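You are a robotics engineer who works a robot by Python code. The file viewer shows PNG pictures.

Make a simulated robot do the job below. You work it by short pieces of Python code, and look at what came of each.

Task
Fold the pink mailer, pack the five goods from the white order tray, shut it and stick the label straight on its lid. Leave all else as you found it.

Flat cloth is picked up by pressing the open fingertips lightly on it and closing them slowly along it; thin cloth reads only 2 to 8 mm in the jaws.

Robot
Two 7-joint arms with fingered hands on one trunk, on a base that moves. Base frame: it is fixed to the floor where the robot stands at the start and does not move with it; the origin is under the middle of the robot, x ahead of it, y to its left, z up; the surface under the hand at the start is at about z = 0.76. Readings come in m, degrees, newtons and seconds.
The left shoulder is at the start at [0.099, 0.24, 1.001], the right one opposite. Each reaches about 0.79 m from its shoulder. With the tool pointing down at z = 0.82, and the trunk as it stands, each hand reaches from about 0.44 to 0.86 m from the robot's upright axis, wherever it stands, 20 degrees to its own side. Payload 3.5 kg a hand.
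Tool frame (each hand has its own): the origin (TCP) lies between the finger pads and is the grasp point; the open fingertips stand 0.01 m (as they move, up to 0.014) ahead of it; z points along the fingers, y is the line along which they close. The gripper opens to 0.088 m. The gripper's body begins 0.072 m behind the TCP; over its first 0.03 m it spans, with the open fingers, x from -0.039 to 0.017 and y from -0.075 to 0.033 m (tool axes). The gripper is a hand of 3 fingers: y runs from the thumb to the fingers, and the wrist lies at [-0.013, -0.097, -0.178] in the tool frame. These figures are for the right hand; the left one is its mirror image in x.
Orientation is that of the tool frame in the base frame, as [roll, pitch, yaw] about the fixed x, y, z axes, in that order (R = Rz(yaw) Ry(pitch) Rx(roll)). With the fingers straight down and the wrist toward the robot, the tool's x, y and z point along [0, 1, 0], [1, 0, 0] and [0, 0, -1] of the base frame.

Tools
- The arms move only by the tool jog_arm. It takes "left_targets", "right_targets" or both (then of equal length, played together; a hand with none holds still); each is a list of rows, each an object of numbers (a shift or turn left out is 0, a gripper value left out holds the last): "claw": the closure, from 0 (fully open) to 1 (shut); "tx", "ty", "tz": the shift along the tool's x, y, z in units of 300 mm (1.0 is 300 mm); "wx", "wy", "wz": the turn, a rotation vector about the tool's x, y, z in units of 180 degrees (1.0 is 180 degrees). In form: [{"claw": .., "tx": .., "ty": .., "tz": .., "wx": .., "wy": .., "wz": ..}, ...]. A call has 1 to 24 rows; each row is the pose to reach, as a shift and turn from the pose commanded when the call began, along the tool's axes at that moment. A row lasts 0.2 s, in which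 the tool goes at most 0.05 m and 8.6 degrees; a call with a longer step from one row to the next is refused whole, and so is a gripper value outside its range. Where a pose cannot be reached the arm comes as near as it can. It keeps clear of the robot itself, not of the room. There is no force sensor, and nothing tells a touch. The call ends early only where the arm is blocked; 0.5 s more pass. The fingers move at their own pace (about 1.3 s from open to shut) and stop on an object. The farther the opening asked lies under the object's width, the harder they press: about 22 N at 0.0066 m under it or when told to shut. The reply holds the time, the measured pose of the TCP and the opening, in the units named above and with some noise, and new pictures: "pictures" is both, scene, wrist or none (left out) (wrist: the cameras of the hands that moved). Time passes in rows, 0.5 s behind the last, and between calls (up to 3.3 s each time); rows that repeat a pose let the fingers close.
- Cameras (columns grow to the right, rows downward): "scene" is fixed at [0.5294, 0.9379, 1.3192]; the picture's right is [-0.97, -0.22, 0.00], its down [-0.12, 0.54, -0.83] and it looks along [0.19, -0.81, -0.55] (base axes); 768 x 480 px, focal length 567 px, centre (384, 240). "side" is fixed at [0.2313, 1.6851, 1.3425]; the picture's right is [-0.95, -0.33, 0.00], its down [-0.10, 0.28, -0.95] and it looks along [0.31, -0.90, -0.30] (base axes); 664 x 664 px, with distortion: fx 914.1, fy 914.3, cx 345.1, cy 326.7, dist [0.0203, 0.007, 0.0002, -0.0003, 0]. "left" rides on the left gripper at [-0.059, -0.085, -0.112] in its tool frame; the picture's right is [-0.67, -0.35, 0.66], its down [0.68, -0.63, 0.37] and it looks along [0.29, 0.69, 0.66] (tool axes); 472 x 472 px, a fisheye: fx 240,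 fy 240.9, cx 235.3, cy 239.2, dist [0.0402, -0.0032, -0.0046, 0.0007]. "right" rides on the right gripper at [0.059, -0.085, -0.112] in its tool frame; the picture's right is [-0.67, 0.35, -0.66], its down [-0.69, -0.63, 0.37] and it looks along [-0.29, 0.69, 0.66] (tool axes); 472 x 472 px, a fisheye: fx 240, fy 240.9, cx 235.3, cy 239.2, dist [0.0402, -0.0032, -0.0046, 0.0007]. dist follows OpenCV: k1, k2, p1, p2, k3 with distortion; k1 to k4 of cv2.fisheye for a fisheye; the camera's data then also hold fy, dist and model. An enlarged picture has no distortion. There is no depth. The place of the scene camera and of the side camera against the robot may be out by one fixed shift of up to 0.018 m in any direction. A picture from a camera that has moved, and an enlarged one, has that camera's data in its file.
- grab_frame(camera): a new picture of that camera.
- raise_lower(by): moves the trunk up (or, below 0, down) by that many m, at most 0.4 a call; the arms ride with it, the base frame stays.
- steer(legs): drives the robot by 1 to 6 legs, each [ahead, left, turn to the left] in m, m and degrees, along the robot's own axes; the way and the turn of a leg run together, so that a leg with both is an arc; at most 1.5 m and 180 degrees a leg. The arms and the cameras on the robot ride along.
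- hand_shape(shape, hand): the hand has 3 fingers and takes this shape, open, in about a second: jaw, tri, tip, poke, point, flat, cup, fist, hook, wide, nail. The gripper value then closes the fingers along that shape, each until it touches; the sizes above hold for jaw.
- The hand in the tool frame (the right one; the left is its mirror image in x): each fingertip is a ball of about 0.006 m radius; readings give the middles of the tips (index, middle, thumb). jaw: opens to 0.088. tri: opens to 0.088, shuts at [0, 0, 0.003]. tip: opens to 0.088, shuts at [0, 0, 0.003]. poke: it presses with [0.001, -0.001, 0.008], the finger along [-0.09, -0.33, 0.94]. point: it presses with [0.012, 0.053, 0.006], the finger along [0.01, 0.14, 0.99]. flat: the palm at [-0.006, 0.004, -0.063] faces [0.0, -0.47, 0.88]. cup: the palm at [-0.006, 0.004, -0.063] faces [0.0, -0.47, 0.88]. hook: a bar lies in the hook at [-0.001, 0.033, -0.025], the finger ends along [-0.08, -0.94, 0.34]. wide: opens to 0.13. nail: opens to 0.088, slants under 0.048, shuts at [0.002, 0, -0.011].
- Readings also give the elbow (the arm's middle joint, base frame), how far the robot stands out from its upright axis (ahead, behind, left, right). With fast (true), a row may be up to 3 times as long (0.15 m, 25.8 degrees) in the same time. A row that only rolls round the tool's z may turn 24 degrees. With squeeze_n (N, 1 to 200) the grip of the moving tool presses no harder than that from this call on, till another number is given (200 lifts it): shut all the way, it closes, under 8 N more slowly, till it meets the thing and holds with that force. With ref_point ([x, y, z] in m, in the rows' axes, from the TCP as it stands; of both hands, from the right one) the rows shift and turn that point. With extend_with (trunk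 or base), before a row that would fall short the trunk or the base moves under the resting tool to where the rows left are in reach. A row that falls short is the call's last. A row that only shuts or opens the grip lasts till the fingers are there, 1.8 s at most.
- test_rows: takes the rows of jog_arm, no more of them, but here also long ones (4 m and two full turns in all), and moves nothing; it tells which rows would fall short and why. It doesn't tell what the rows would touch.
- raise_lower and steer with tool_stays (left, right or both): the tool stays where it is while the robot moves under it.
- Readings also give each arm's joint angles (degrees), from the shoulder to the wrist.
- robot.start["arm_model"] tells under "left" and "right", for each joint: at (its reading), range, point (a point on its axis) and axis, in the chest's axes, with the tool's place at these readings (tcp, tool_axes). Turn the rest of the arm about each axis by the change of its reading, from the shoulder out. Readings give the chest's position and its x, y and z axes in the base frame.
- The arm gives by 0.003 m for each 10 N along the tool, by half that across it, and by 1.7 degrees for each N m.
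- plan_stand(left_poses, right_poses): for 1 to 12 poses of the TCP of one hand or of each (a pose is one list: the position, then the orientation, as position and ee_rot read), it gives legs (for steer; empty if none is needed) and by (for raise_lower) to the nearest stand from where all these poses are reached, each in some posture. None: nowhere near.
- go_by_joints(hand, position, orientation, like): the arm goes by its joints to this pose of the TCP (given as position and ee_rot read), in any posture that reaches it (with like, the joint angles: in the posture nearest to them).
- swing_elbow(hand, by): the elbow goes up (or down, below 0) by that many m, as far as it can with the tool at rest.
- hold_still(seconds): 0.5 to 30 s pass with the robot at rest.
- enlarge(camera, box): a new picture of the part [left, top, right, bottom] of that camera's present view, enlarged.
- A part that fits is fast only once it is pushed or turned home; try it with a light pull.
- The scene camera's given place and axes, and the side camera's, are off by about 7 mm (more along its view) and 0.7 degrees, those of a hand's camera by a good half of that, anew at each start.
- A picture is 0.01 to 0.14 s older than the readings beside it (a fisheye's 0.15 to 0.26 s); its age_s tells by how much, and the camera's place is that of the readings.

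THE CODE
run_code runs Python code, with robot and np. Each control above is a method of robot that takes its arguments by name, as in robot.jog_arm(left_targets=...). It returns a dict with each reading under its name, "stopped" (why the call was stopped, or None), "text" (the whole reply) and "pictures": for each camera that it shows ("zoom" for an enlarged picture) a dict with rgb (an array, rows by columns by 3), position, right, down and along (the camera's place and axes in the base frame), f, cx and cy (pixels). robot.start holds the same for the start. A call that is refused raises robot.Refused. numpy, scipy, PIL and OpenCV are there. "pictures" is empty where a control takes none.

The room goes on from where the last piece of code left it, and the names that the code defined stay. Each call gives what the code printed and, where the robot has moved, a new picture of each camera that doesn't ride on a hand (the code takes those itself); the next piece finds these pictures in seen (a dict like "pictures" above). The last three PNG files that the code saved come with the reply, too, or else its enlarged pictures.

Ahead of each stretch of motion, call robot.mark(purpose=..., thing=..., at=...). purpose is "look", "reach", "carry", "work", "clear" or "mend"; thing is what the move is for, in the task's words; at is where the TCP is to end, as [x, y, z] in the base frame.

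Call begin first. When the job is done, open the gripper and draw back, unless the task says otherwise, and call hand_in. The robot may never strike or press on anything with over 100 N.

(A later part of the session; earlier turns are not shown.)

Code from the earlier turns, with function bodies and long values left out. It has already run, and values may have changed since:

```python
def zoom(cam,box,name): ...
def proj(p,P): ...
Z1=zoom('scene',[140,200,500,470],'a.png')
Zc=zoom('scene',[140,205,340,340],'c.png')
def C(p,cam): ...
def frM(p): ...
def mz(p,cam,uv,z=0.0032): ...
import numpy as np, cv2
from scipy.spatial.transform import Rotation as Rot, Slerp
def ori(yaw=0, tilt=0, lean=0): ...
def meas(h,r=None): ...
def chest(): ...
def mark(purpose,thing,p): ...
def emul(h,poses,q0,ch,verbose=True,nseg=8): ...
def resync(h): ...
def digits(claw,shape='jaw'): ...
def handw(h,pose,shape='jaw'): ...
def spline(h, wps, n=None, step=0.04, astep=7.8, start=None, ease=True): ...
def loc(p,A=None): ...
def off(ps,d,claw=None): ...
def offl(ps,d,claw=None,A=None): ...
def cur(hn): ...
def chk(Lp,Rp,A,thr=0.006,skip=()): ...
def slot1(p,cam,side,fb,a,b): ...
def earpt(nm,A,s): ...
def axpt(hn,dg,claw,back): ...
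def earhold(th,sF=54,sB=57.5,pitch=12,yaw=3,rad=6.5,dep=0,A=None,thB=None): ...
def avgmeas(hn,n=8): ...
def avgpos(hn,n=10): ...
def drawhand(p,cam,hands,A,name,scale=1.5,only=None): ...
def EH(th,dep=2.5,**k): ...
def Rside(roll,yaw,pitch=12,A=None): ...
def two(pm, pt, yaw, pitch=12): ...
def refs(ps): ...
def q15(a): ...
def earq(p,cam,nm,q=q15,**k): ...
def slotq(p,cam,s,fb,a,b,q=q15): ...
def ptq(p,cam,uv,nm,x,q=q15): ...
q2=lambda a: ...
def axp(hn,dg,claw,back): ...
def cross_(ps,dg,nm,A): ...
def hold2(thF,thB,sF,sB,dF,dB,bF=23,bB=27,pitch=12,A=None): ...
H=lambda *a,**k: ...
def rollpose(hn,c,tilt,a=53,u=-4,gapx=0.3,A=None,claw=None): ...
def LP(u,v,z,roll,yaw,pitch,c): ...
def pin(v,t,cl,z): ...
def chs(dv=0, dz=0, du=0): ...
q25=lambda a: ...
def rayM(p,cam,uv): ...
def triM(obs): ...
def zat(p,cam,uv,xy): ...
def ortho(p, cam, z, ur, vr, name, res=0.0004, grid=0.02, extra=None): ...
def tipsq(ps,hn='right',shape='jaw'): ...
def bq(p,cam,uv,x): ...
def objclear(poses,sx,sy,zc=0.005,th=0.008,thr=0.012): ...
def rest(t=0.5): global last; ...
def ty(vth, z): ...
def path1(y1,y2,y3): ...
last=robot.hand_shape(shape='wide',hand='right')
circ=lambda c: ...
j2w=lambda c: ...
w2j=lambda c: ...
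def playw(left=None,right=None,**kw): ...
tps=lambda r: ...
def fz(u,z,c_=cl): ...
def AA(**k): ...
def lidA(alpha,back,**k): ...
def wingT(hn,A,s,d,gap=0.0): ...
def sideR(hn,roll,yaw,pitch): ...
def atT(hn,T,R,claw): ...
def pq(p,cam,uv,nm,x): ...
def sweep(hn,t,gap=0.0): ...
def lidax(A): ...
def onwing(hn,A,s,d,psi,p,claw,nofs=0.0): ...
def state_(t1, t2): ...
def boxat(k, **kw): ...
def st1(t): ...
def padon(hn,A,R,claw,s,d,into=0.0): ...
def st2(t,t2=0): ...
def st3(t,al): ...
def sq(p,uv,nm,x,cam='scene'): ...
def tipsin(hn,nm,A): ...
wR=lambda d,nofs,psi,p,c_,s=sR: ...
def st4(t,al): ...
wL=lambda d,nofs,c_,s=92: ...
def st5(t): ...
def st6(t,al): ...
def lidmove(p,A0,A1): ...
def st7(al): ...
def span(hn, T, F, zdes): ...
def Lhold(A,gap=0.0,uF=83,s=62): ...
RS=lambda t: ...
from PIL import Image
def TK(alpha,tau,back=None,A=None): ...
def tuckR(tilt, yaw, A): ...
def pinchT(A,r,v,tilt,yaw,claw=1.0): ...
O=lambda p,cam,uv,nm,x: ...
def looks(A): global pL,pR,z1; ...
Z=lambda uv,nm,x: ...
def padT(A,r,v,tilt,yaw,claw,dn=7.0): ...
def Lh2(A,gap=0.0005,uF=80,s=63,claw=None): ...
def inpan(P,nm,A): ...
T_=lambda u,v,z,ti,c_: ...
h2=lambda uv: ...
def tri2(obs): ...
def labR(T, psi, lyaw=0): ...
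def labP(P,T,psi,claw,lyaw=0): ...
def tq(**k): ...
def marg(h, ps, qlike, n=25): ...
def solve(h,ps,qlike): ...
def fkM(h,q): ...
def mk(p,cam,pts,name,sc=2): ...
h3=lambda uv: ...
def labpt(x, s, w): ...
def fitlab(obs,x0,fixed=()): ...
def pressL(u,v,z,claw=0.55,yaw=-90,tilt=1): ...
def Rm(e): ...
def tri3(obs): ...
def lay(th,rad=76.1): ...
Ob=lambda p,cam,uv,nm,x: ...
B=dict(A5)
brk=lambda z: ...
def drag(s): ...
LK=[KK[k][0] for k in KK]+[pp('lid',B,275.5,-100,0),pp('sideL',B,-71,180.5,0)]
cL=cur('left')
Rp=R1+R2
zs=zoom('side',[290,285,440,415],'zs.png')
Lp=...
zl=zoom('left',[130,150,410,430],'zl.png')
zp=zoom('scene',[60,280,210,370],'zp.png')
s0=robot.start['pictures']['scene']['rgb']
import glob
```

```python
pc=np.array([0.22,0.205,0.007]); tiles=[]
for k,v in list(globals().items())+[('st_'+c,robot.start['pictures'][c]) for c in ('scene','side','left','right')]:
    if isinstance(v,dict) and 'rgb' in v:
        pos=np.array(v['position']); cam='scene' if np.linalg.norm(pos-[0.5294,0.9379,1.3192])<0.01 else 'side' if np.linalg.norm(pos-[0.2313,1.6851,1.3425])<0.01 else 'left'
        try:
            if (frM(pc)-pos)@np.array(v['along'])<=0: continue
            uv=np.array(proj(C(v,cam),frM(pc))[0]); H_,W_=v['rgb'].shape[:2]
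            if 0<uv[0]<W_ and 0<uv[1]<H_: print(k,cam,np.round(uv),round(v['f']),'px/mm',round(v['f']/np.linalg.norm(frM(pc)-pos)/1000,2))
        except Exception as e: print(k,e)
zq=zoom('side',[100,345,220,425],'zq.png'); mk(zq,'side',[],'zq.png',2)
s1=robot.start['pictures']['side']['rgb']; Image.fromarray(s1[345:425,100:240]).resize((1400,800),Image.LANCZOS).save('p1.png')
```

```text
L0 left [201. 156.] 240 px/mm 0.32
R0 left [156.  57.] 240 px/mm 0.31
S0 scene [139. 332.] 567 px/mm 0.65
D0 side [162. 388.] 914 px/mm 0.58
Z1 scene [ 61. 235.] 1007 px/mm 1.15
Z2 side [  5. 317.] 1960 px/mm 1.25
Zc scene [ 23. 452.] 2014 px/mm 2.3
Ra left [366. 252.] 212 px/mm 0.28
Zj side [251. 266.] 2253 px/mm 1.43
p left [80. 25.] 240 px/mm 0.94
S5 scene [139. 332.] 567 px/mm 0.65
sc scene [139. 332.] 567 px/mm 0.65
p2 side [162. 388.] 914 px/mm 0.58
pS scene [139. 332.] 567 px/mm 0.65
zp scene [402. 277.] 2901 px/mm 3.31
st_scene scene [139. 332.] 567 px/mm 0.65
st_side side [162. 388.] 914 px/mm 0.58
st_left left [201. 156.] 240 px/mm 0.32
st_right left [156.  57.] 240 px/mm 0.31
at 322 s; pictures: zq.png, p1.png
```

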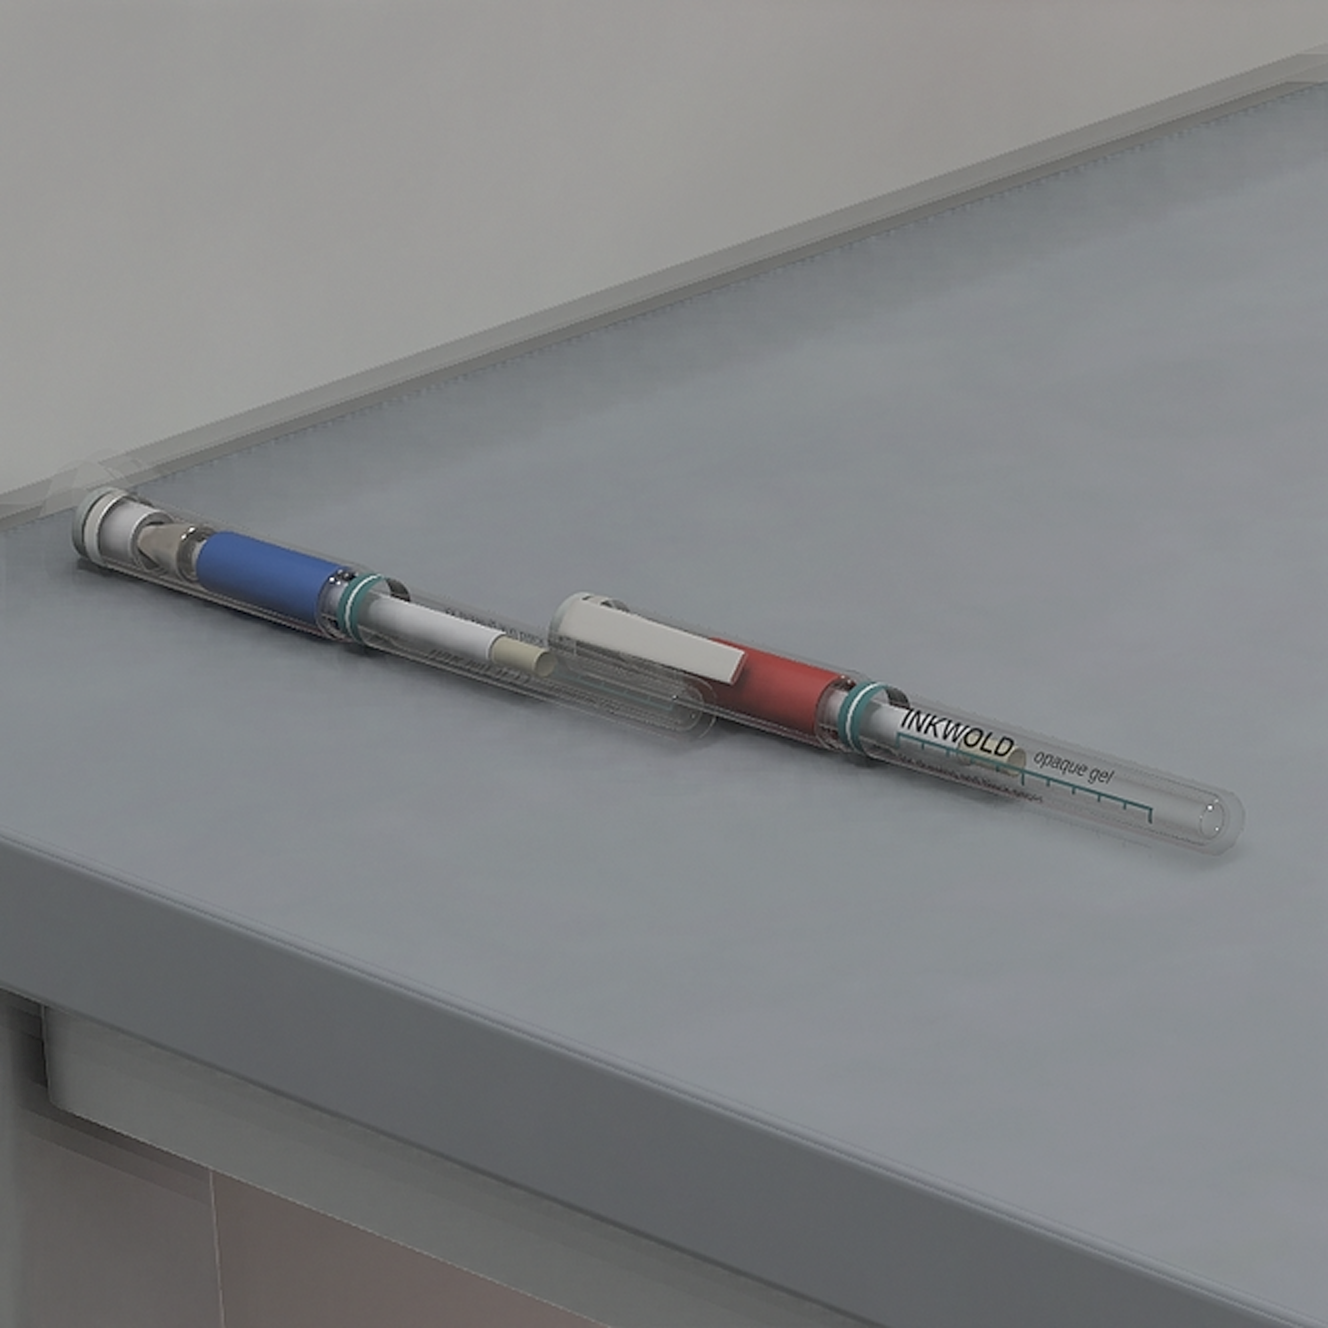

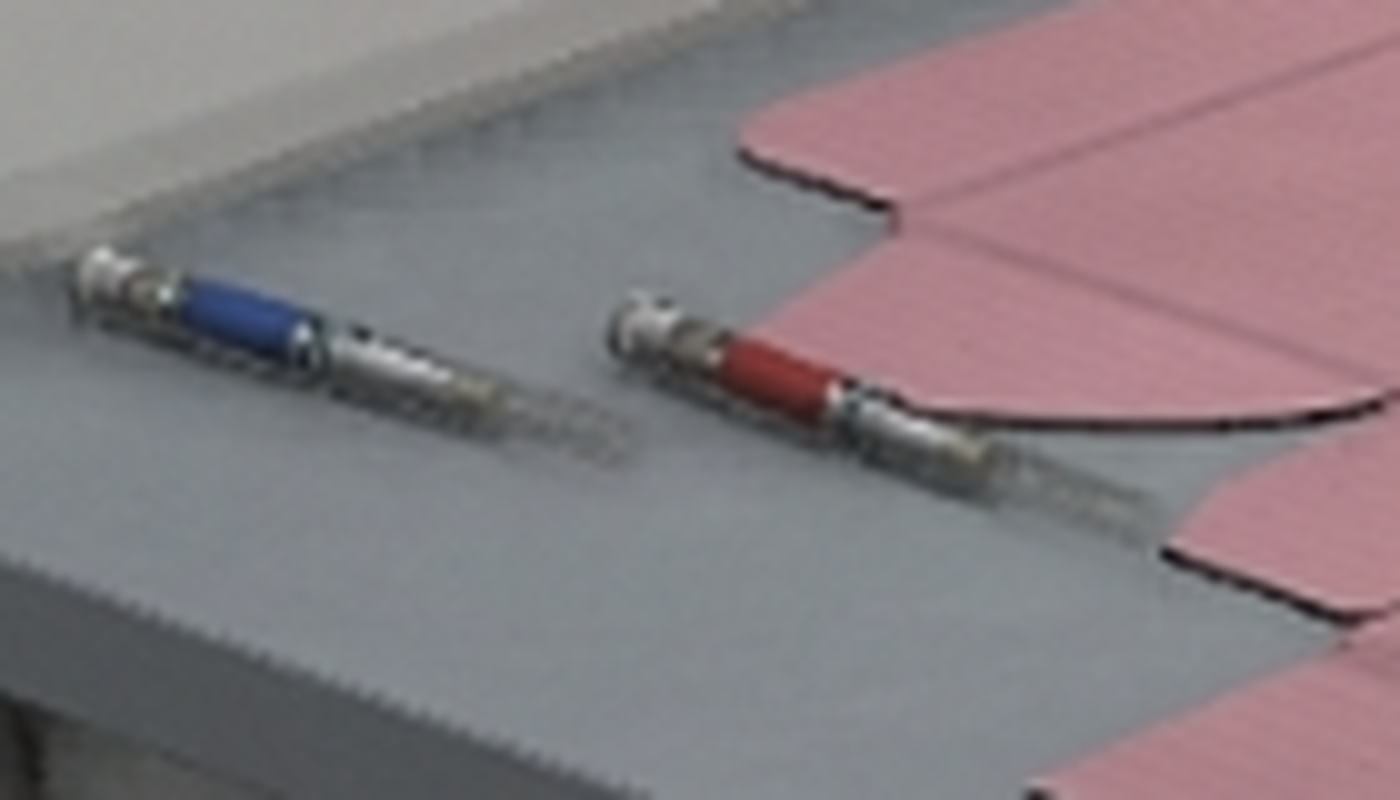

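```python
Image.fromarray(Zc['rgb'][380:480,0:200]).resize((1400,700),Image.LANCZOS).save('p0.png')
Image.fromarray(Z1['rgb'][170:290,0:200]).resize((1400,840),Image.LANCZOS).save('p1.png')
for nm,a,b in (('red cap end',(688,428),(580,628)),('red ring',(1003,573),(866,718)),('red tail',(1400,745),(1218,820)),('clip tip top',(861,503),(746,654)),('clip tip bottom',(848,538),(736,684)),('blue cap end',(163,266),(100,526)),('blue ring',(443,402),(363,608)),('blue tail',(803,567),(690,708))):
    x,e=tri3([(zp,'scene',h2(a),1),(zq,'side',h2(b),1)]); print(nm,np.round(x*1000,1),e,np.round(np.array(mz(zp,'scene',h2(a),0.008))*1000,1))
S_=robot.start['pictures']['scene']
st=lambda uv:(np.array(uv,float)+.5)/8-.5+[55,270]
for nm,a in (('red cap end',(695,318)),('red ring',(902,440)),('red tail',(1180,605)),('blue cap end',(165,272)),('blue ring',(378,375))): print('start',nm,np.round(np.array(mz(S_,'scene',st(a),0.008))*1000,1))
```

```text
red cap end [254.6 198.1   7.9] [ 0.  0. -0. -0.] [254.6 198.1   8. ]
red ring [193.9 192.5   7.2] [ 0.2  0.1 -0.2 -0.1] [193.3 193.1   8. ]
red tail [123.1 185.1   7.1] [ 0.3  0.1 -0.3 -0.1] [122.5 185.8   8. ]
clip tip top [214.4 198.1  13.9] [ 0.1  0.  -0.1 -0. ] [221.3 194.7   8. ]
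clip tip bottom [213.5 201.5  10.5] [ 0.4  0.1 -0.5 -0.2] [216.8 200.2   8. ]
blue cap end [350.9 217.2   6.6] [-0.1 -0.   0.1  0.1] [348.9 218.    8. ]
blue ring [289.2 213.1   7.1] [ 0.1  0.1 -0.1 -0.1] [288.3 213.7   8. ]
blue tail [218.2 206.5   6.7] [ 0.2  0.1 -0.2 -0.1] [217.  207.3   8. ]
start red cap end [257.1 172.    8. ]
start red ring [198.2 173.    8. ]
start red tail [124.8 174.4   8. ]
start blue cap end [350.8 217.9   8. ]
start blue ring [291.7 213.6   8. ]
at 322 s; pictures: p0.png, p1.png
```

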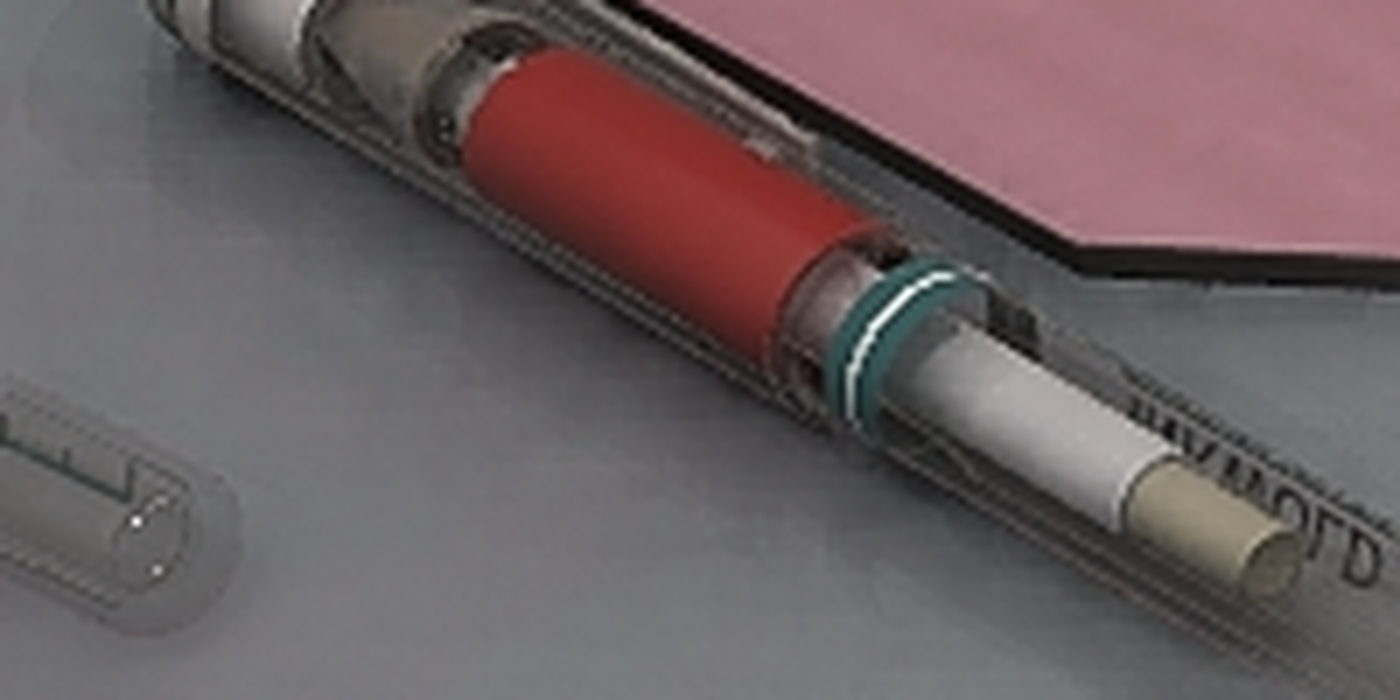

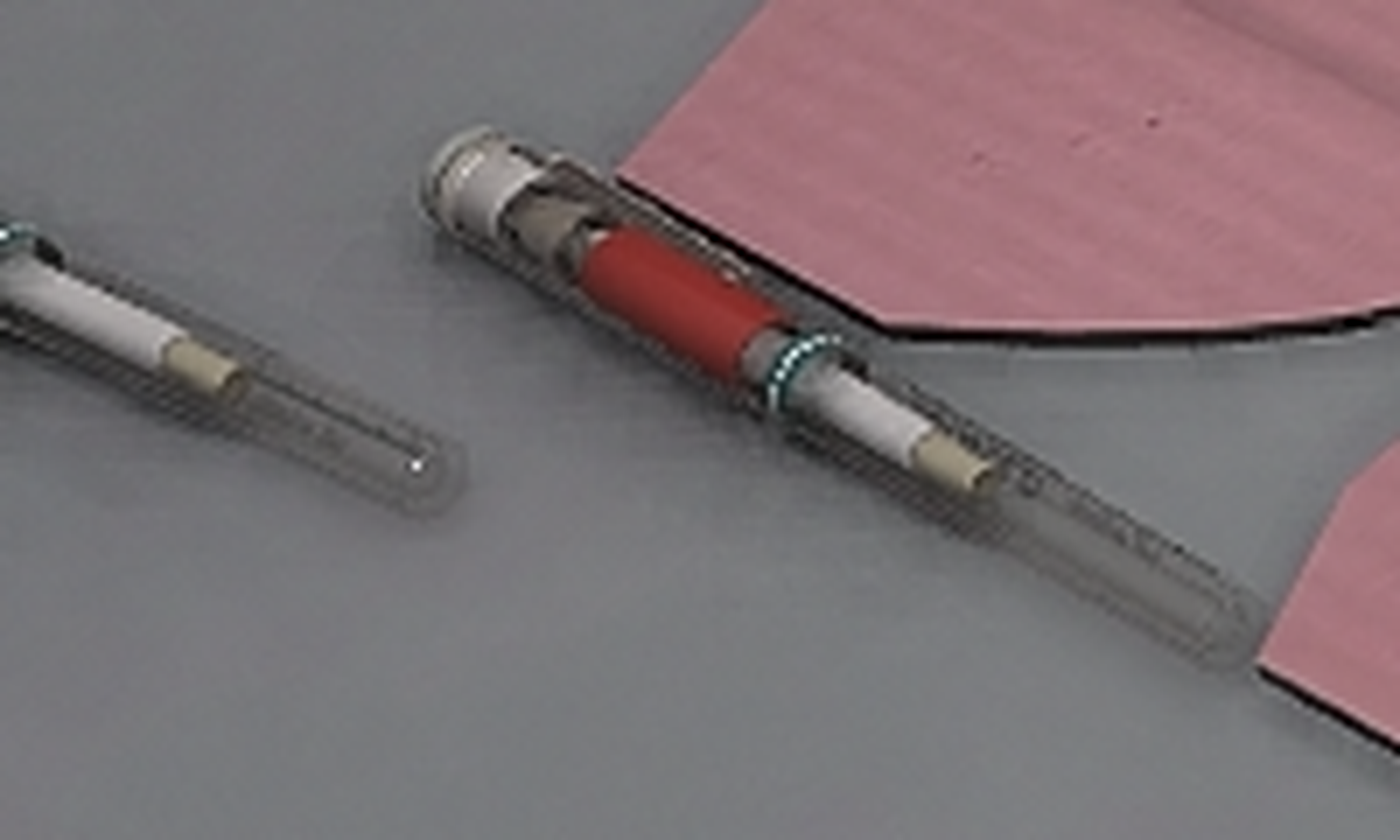

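```python
resync('left'); cL=cur('left')
RP=ori(0,32); CP=0.55
def thumbL(P,R=None,claw=None):
    R=RP if R is None else R; claw=CP if claw is None else claw
    return (np.array(P,float)/1000-R@(digits(claw)['th'][3]/1000*[-1,1,1]),R,claw)
hvP=thumbL([178,198,36])
sl_=Slerp([0,1],Rot.from_matrix([cL[1],RP]))
L1=[offl(cL,[0,0,12])]
W=[(offl(cL,[6,8,40])[0],sl_(0.08).as_matrix(),CP),(np.array([0.07,0.085,0.125]),sl_(0.6).as_matrix(),CP),off(hvP,[-12,-8,22]),hvP]
Lp=L1+spline('left',W,start=L1[0],step=0.04)
stroke=[thumbL([178,197.5,15]),thumbL([179.5,181,17]),thumbL([181,165,14.5]),thumbL([181,165,40])]
chk(Lp+stroke,None,B,thr=0.025); print(len(Lp),tq(left=Lp+stroke))
q,out=emul('left',Lp[::3]+[hvP]+stroke,last['left_joint angles'],chest())
for ps in stroke[:3]:
    n,X,rr=handw('left',ps); print(sorted([(round((x[2]-r_)*1000),a) for a,x,r_ in zip(n,X,rr)])[:6])
```

```text
0 L [-47 -18  89] front:ix_tip 22 lid:mid_tip 12 tuck:ix_tip 19 | R [-137 -145  150]  | 
1 L [-40  -8 117]  | R [-137 -145  150]  | 
2 L [-26   8 120]  | R [-137 -145  150]  | 
3 L [ -4  30 122]  | R [-137 -145  150]  | 
4 L [ 23  57 124]  | R [-137 -145  150]  | 
5 L [ 52  84 124]  | R [-137 -145  150]  | 
6 L [ 82 110 125]  | R [-137 -145  150]  | 
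7 L [110 133 125]  | R [-137 -145  150]  | 
8 L [139 155 121]  | R [-137 -145  150]  | 
9 L [170 177 111]  | R [-137 -145  150]  | 
10 L [201 196  97]  | R [-137 -145  150]  | 
11 L [228 212  80]  | R [-137 -145  150]  | 
12 L [248 222  52]  | R [-137 -145  150]  | 
13 L [248 222  31] table:th_tip 9 | R [-137 -145  150]  | 
14 L [247 205  33] table:th_tip 11 | R [-137 -145  150]  | 
15 L [247 189  30] sideL:cam 22 spineL:cam 25 table:th_tip 8 | R [-137 -145  150]  | 
16 L [247 189  56]  | R [-137 -145  150]  | 
13 every row is in reach
     [-0.059 -0.081  0.089] err 0.000 marg 45 [ 64.  24. -56.  90.  89. -72.   4.] elbow [-0.19  0.27  0.24]
     [-0.023 -0.028  0.122] err 0.000 marg 40 [ 60.  35. -53. 104.  70. -66.  28.] elbow [-0.21  0.33  0.24]
     [0.051 0.064 0.125] err 0.000 marg 40 [ 51.  42. -45. 103.  52. -59.  38.] elbow [-0.24  0.38  0.23]
     [0.129 0.142 0.111] err 0.000 marg 42 [ 45.  37. -35.  91.  30. -52.  49.] elbow [-0.26  0.37  0.2 ]
     [0.199 0.198 0.052] err 0.000 marg 47 [ 46.  24. -26.  63.   0. -35.  59.] elbow [-0.25  0.31  0.18]
     [0.199 0.198 0.052] err 0.000 marg 47 [ 46.  24. -26.  63.   0. -35.  59.] elbow [-0.25  0.31  0.18]
     [0.199 0.198 0.031] err 0.000 marg 45 [ 46.  22. -25.  59.  -5. -31.  60.] elbow [-0.25  0.3   0.17]
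     [0.201 0.181 0.033] err 0.000 marg 43 [ 47.  20. -25.  58.  -6. -33.  61.] elbow [-0.24  0.29  0.17]
     [0.202 0.165 0.03 ] err 0.000 marg 41 [ 48.  18. -26.  57.  -9. -33.  63.] elbow [-0.24  0.27  0.17]
     [0.202 0.165 0.056] err 0.000 marg 41 [ 48.  20. -27.  62.  -3. -38.  62.] elbow [-0.24  0.29  0.18]
[(9, 'th_tip'), (17, 'th_tip'), (23, 'th_prox'), (31, 'th_prox'), (36, 'ix_tip'), (36, 'mid_tip')]
[(11, 'th_tip'), (19, 'th_tip'), (25, 'th_prox'), (33, 'th_prox'), (38, 'ix_tip'), (38, 'mid_tip')]
[(8, 'th_tip'), (16, 'th_tip'), (22, 'th_prox'), (30, 'th_prox'), (35, 'ix_tip'), (35, 'mid_tip')]
at 322 s; pictures: scene, side
```

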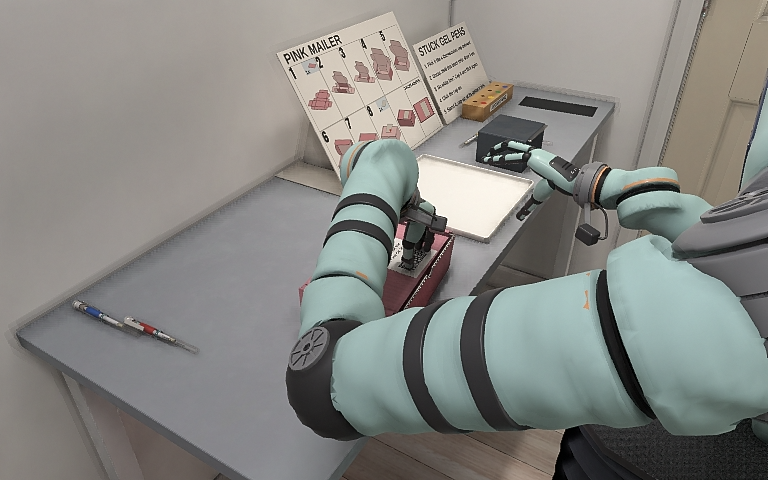

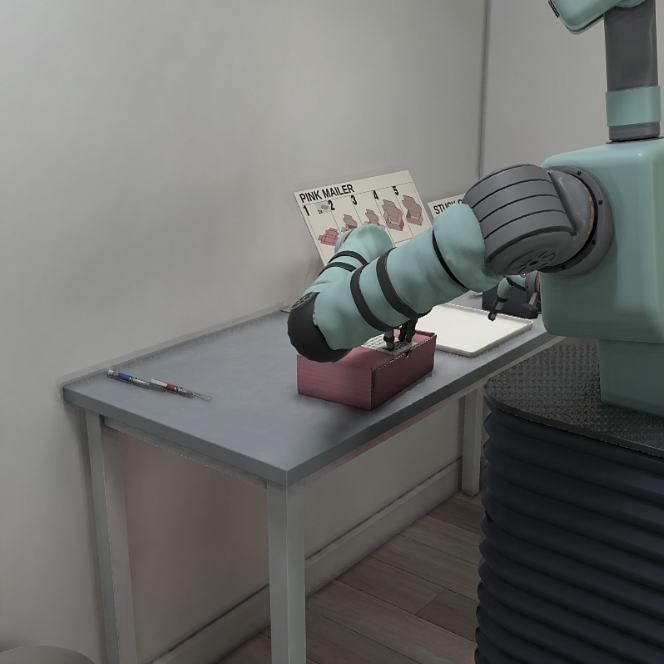

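```python
RP=ori(-12,32); hvP=thumbL([178,198,34]); sl_=Slerp([0,1],Rot.from_matrix([cL[1],RP]))
W=[(offl(cL,[6,8,40])[0],sl_(0.08).as_matrix(),CP),(np.array([0.07,0.085,0.125]),sl_(0.6).as_matrix(),CP),off(hvP,[-12,-8,22]),hvP]
Lp=L1+spline('left',W,start=L1[0],step=0.04); Lp=Lp[:-1]+[off(hvP,[-2,-1,5]),hvP]
print(tq(left=Lp+[thumbL([181,165,14.5])]))
mark('mend','red pen (nudged earlier)',hvP[0])
r=playw(left=Lp)
z1=zoom('scene',[280,190,480,365],'z1.png'); mk(z1,'scene',[],'z1.png',2)
zp=zoom('scene',[60,280,210,370],'zp.png'); th=meas('left')[0]+meas('left')[1]@np.array(last['left_fingertips'][2]); print(th)
PE=[np.array(x)/1000 for x in ([254.6,198.1,7.9],[193.9,192.5,7.2],[123.1,185.1,7.1])]
mk(zp,'scene',PE+[th],'zp.png',2)
zl=zoom('left',[170,220,370,420],'zl.png'); mk(zl,'left',PE+[th],'zl.png',3)
```

```text
every row is in reach
left p [201.  191.6  38.7] dev [  2.1  -1.9 -11. ] rot dev 0.1 w 0.0409 q [45.0, 24.0, -21.7, 60.3, 25.0, -23.1, 22.1] elb [-0.25  0.31  0.17] 
    tips [[222.6, 182.1, 50.2], [225.4, 195.5, 50.1], [179.6, 195.6, 22.0]]
right p [-127.2 -217.8  148.6] dev [ 2.8  2.2 -1.4] rot dev 0.3 w 0.0872 q [-20.6, 6.8, -20.3, 143.9, -31.0, -42.8, 46.9] elb [-0.59 -0.27  0.1 ] 
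    tips [[-91.7, -217.6, 184.1], [-93.8, -232.9, 183.1], [-159.1, -213.2, 110.9]]
[0.18  0.196 0.022]
at 326 s; pictures: scene, side, z1.png, zp.png, zl.png
```

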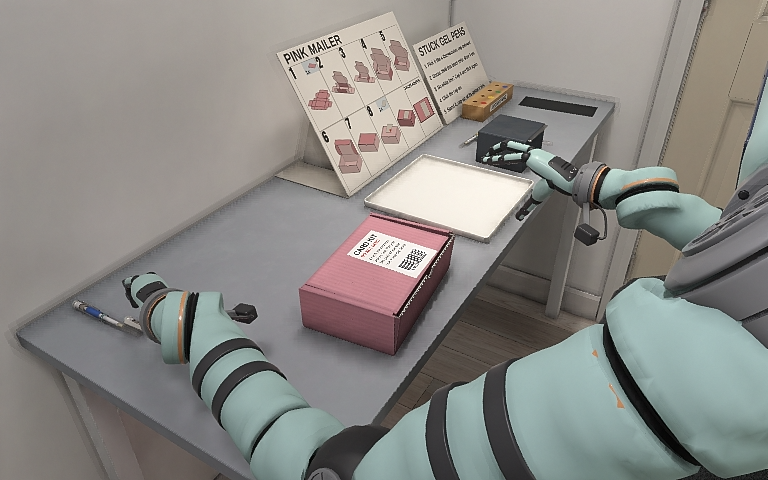

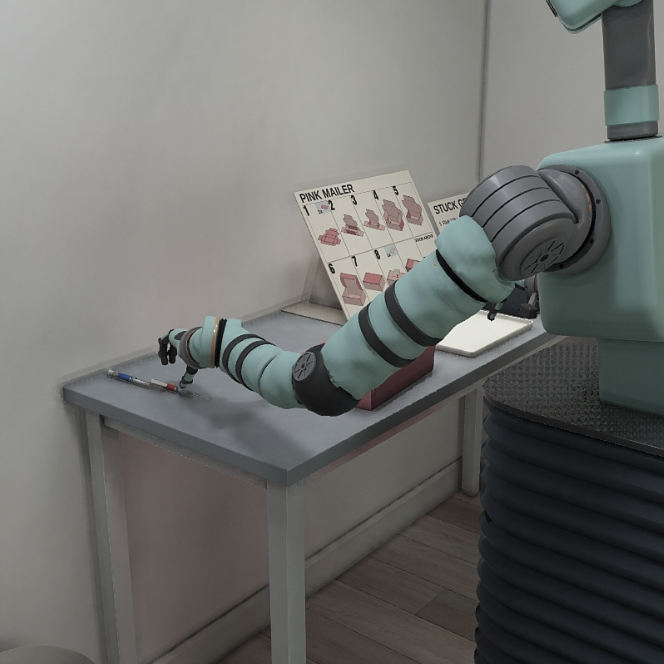

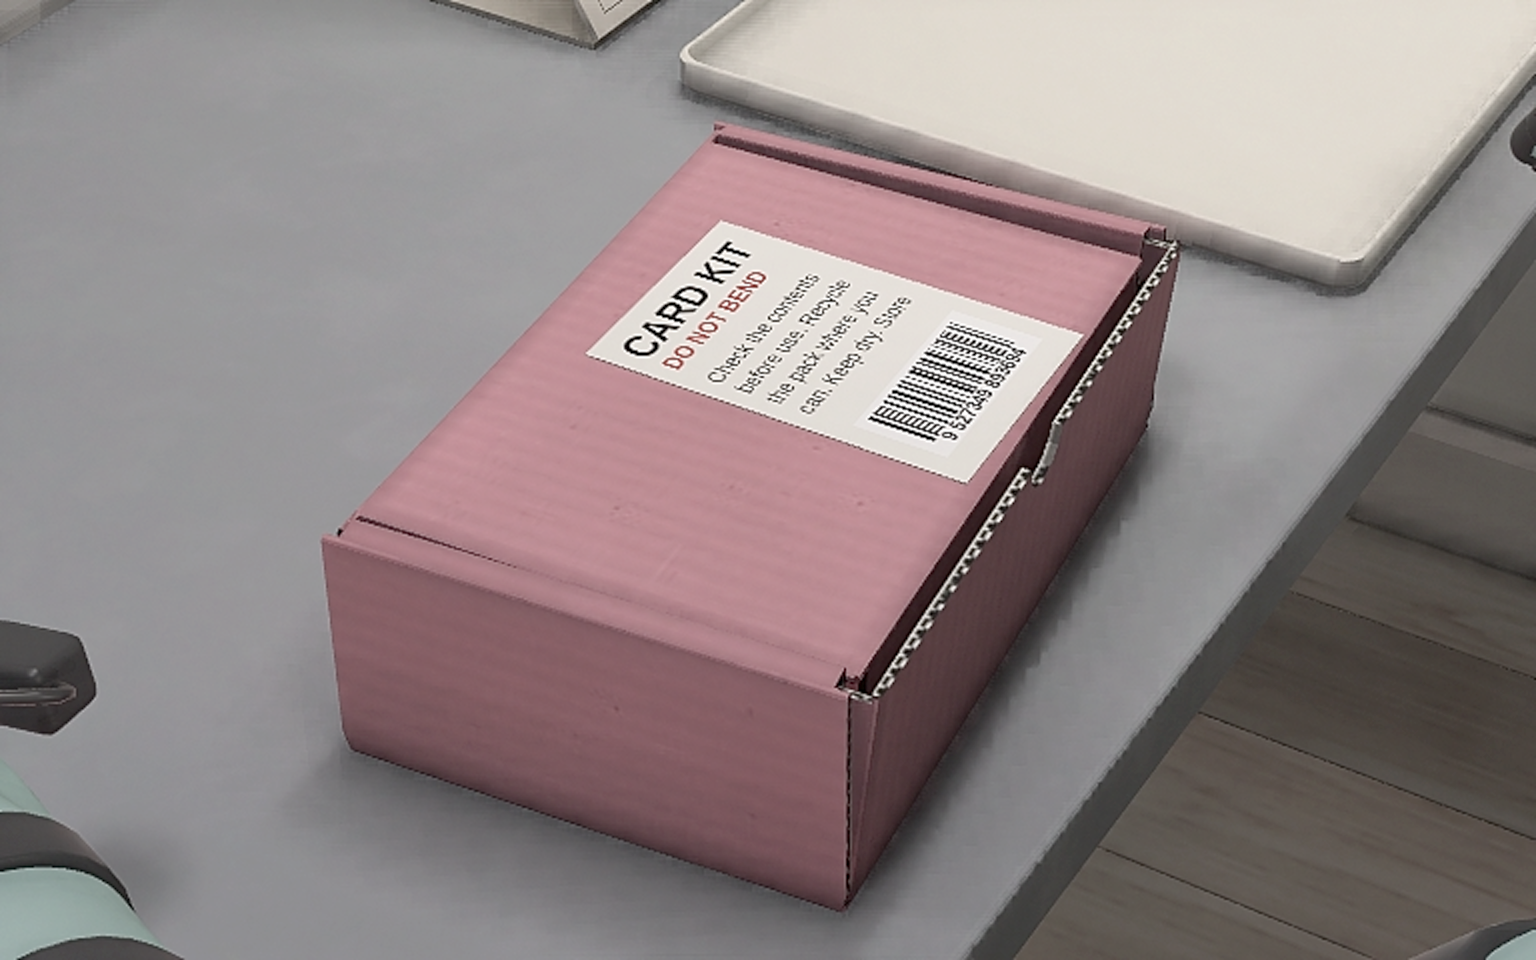

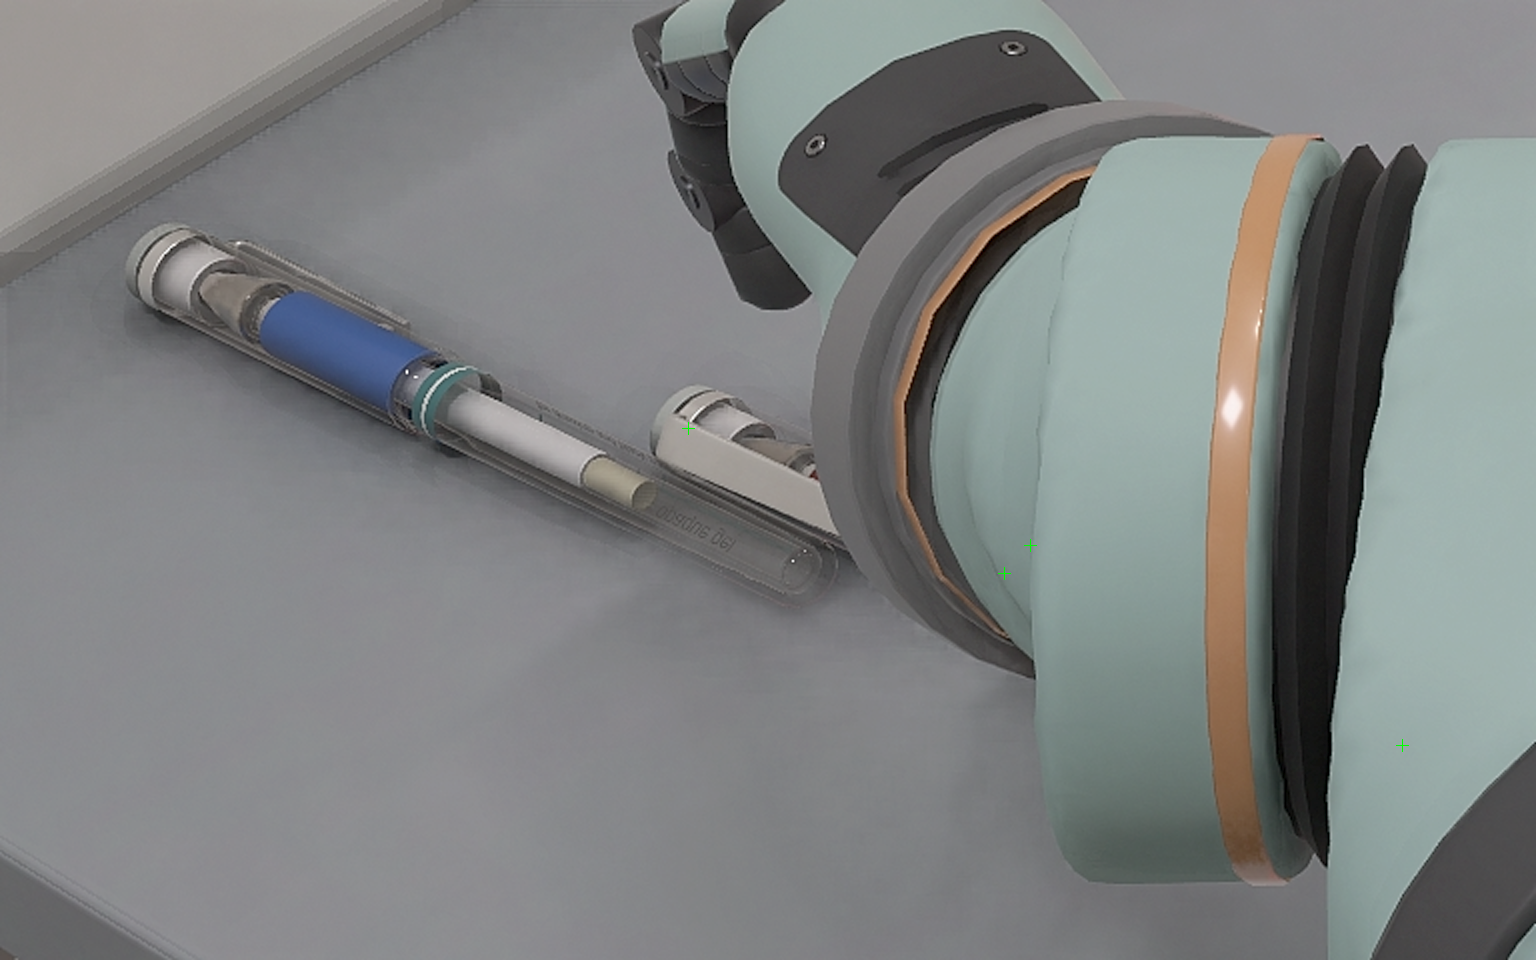

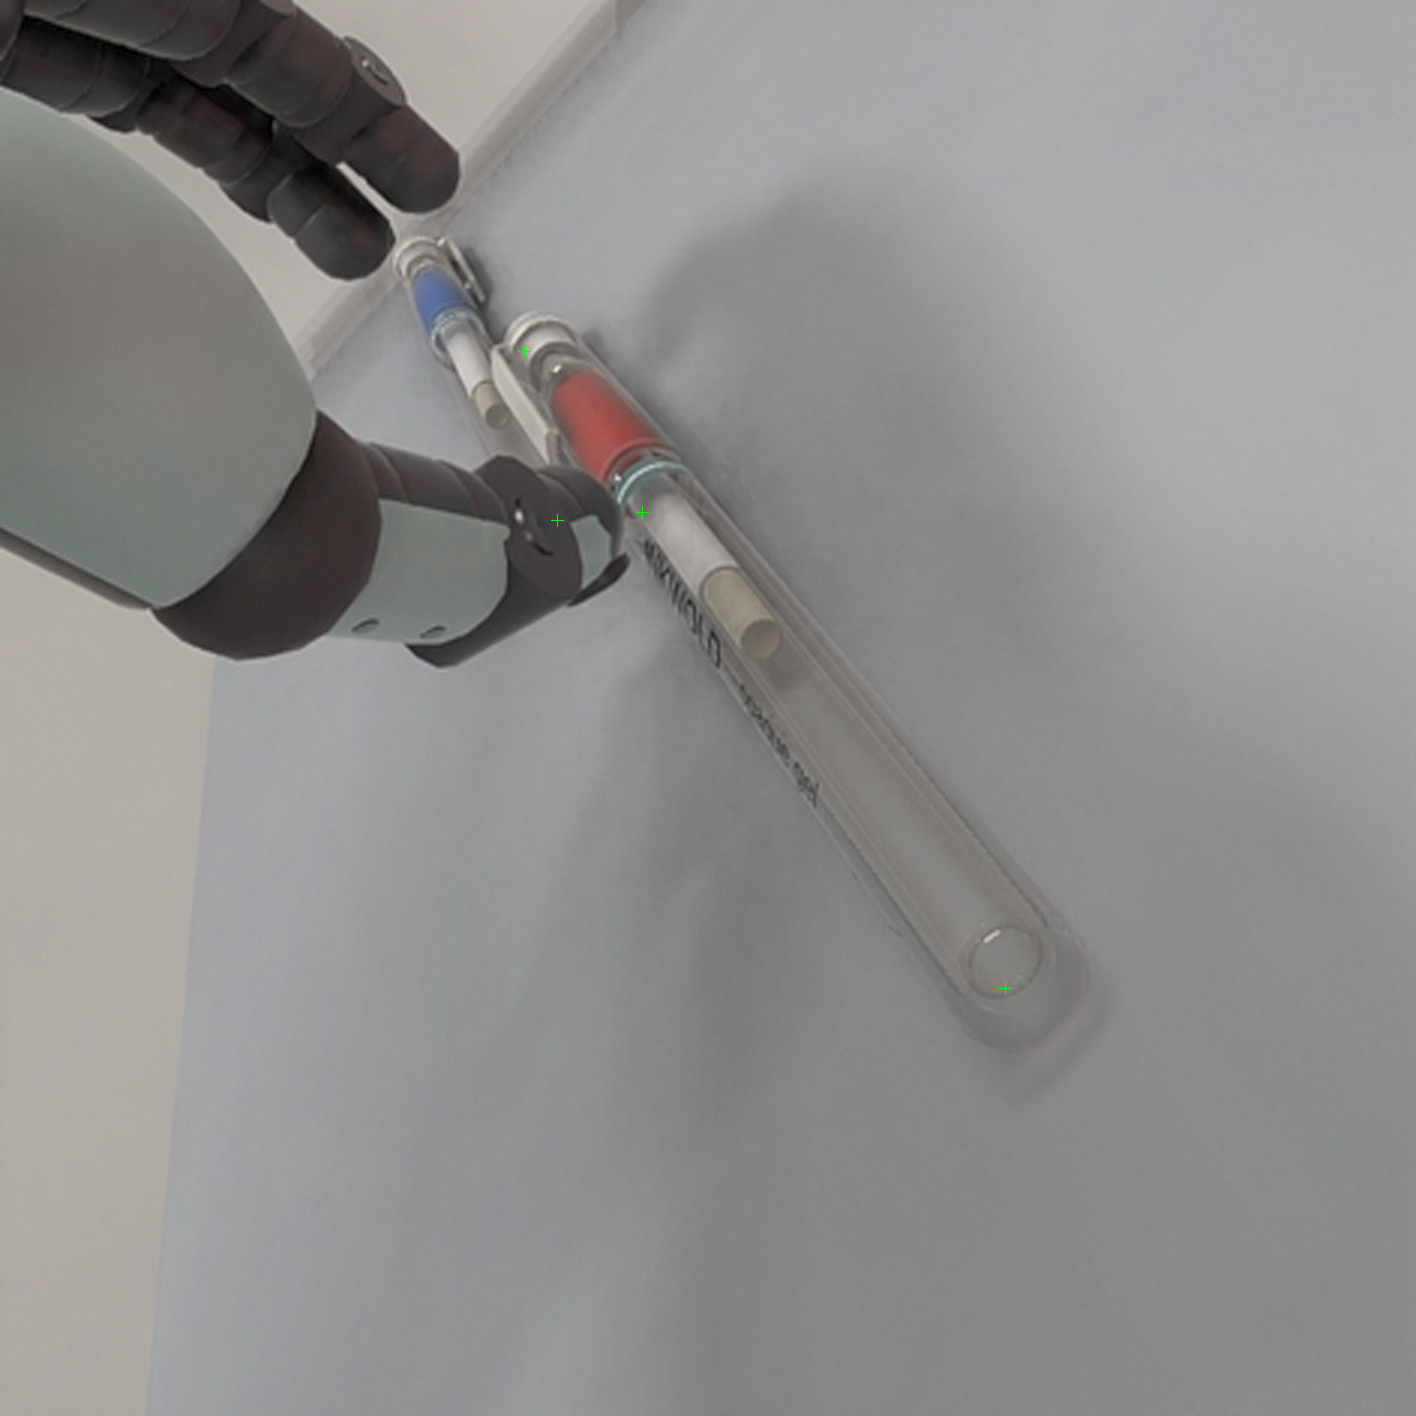

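```python
zq2=zoom('side',[140,355,225,415],'zq.png'); mk(zq2,'side',PE+[th],'zq.png',2)
zpo=zp
for nm,a,b,c_ in (('cap end',(688,428),(580,628),(540,342)),('ring',(1003,573),(866,718),(655,497)),('tail',(1400,745),(1218,820),(1003,962))):
    x,e=tri3([(zp,'scene',h2(a),.5),(zq,'side',h2(b),.5),(zl,'left',h3(c_),1)]); print(nm,np.round(x*1000,1),e,np.round(np.array(mz(zl,'left',h3(c_),0.007))*1000,1))
```

```text
cap end [257.9 195.9   5.6] [ 0.2 -0.3 -0.1  0.4 -0.1  0. ] [254.2 195.2   7. ]
ring [196.3 190.8   5.8] [ 0.2 -0.5 -0.2  0.1  0.   0.2] [194.5 190.3   7. ]
tail [124.6 184.4   6.7] [-0.1 -0.4 -0.4 -0.1  0.2  0.1] [124.5 184.3   7. ]
at 326 s; pictures: zq.png
```

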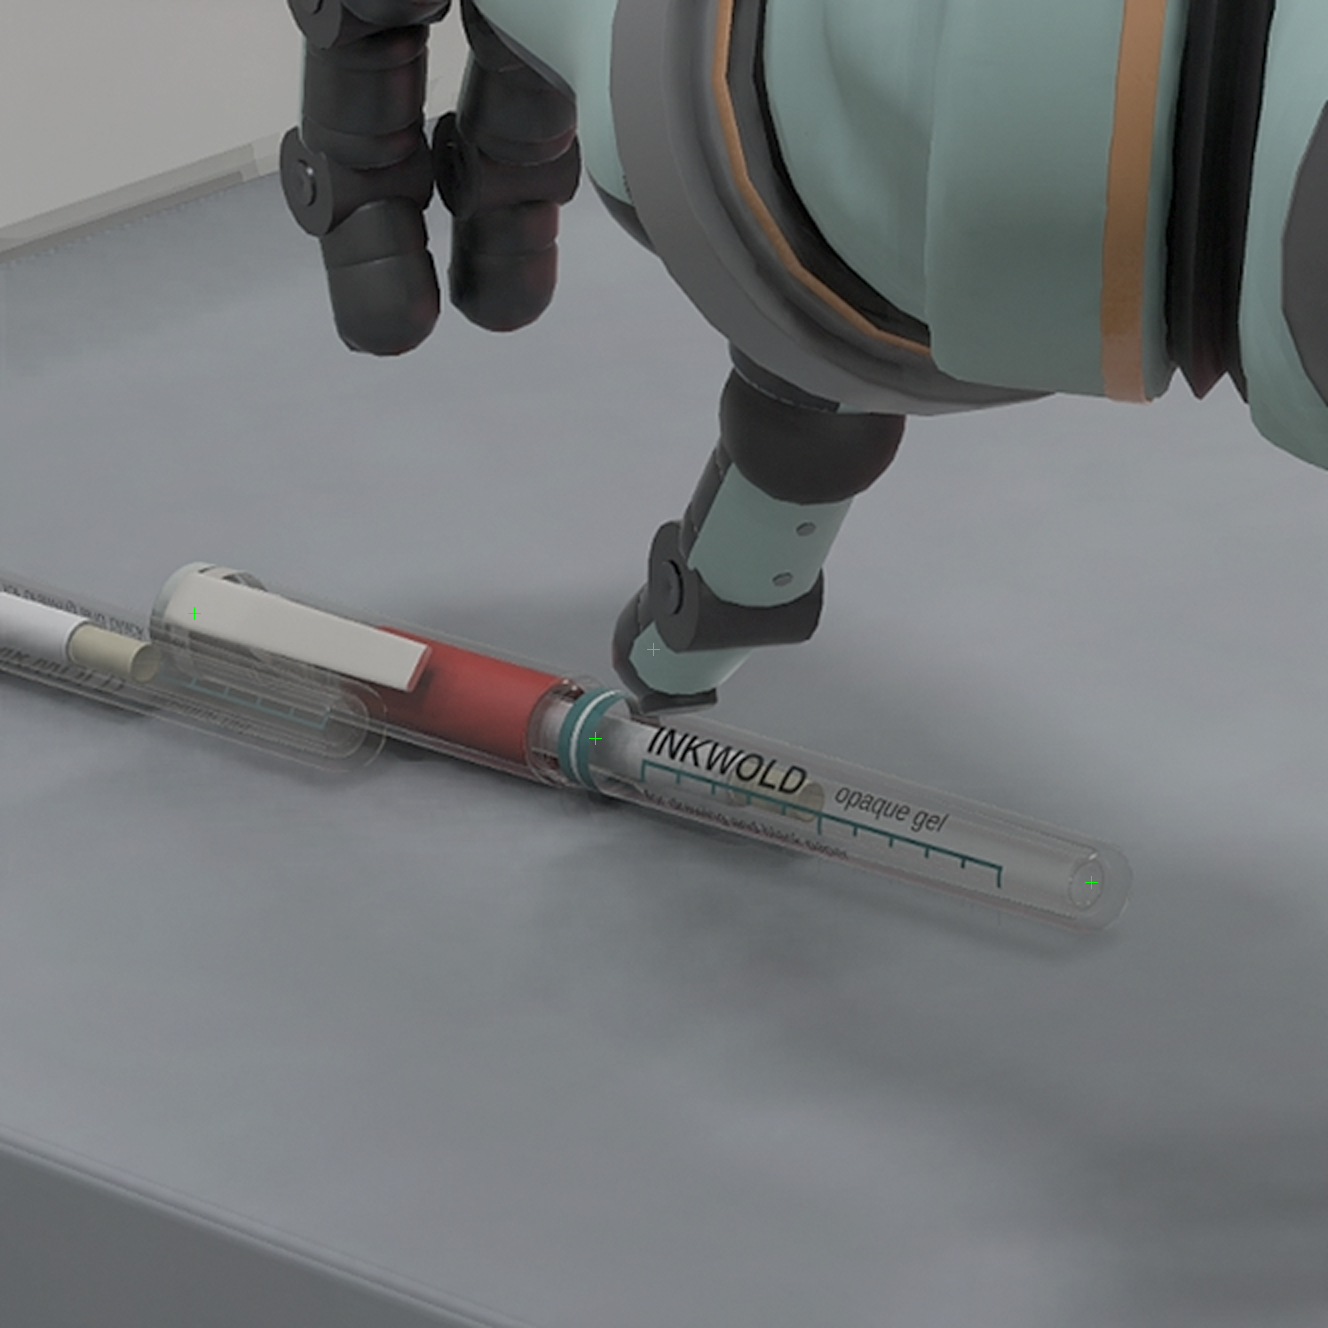

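```python
resync('left'); c0L=cur('left'); th0=(meas('left')[0]+meas('left')[1]@np.array(last['left_fingertips'][2]))*1000; print(th0)
def roll(phi,dz=-1.5):
    t=np.radians(30-phi)*1.92; P=np.array([179.6+0.08*(30-phi)*0.3,189.5-7*t+12.3*np.sin(np.radians(phi)),6.7+12.3*np.cos(np.radians(phi))+dz])
    return off(c0L,P-th0)
Lp=[roll(30,0.5),roll(28),roll(16),roll(3),roll(-10),roll(-18),roll(-18)]
mark('mend','red pen (roll it back)',Lp[-1][0])
r=playw(left=Lp)
def penlook():
    global zq2,zl,zp
    th=meas('left')[0]+meas('left')[1]@np.array(last['left_fingertips'][2]); print('thumb',np.round(th*1000,1))
    PS=[np.array(x)/1000 for x in ([257.1,172,7.3],[198.2,173,7.2],[124.8,174.4,7])]
    zq2=zoom('side',[140,355,225,415],'zq.png'); mk(zq2,'side',PS+[th],'zq.png',2)
    zl=zoom('left',[170,220,370,420],'zl.png'); mk(zl,'left',PS+[th],'zl.png',3)
penlook()
```

```text
[179.569 195.611  22.028]
left p [202.  171.5  33.5] dev [-0.1  1.  -0.1] rot dev 0.1 w 0.0401 q [45.2, 20.3, -19.9, 59.1, 20.8, -23.5, 22.7] elb [-0.25  0.29  0.17] 
    tips [[223.6, 162.0, 45.0], [226.5, 175.4, 44.9], [181.9, 176.1, 17.2]]
right p [-127.1 -218.   148.5] dev [ 2.9  2.  -1.5] rot dev 0.2 w 0.0872 q [-20.6, 6.8, -20.3, 143.9, -31.0, -42.8, 46.9] elb [-0.59 -0.27  0.1 ] 
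    tips [[-91.5, -217.6, 184.0], [-93.6, -233.0, 182.9], [-159.1, -213.5, 110.8]]
thumb [181.9 176.1  17.2]
at 327 s; pictures: scene, side, zq.png, zl.png
```

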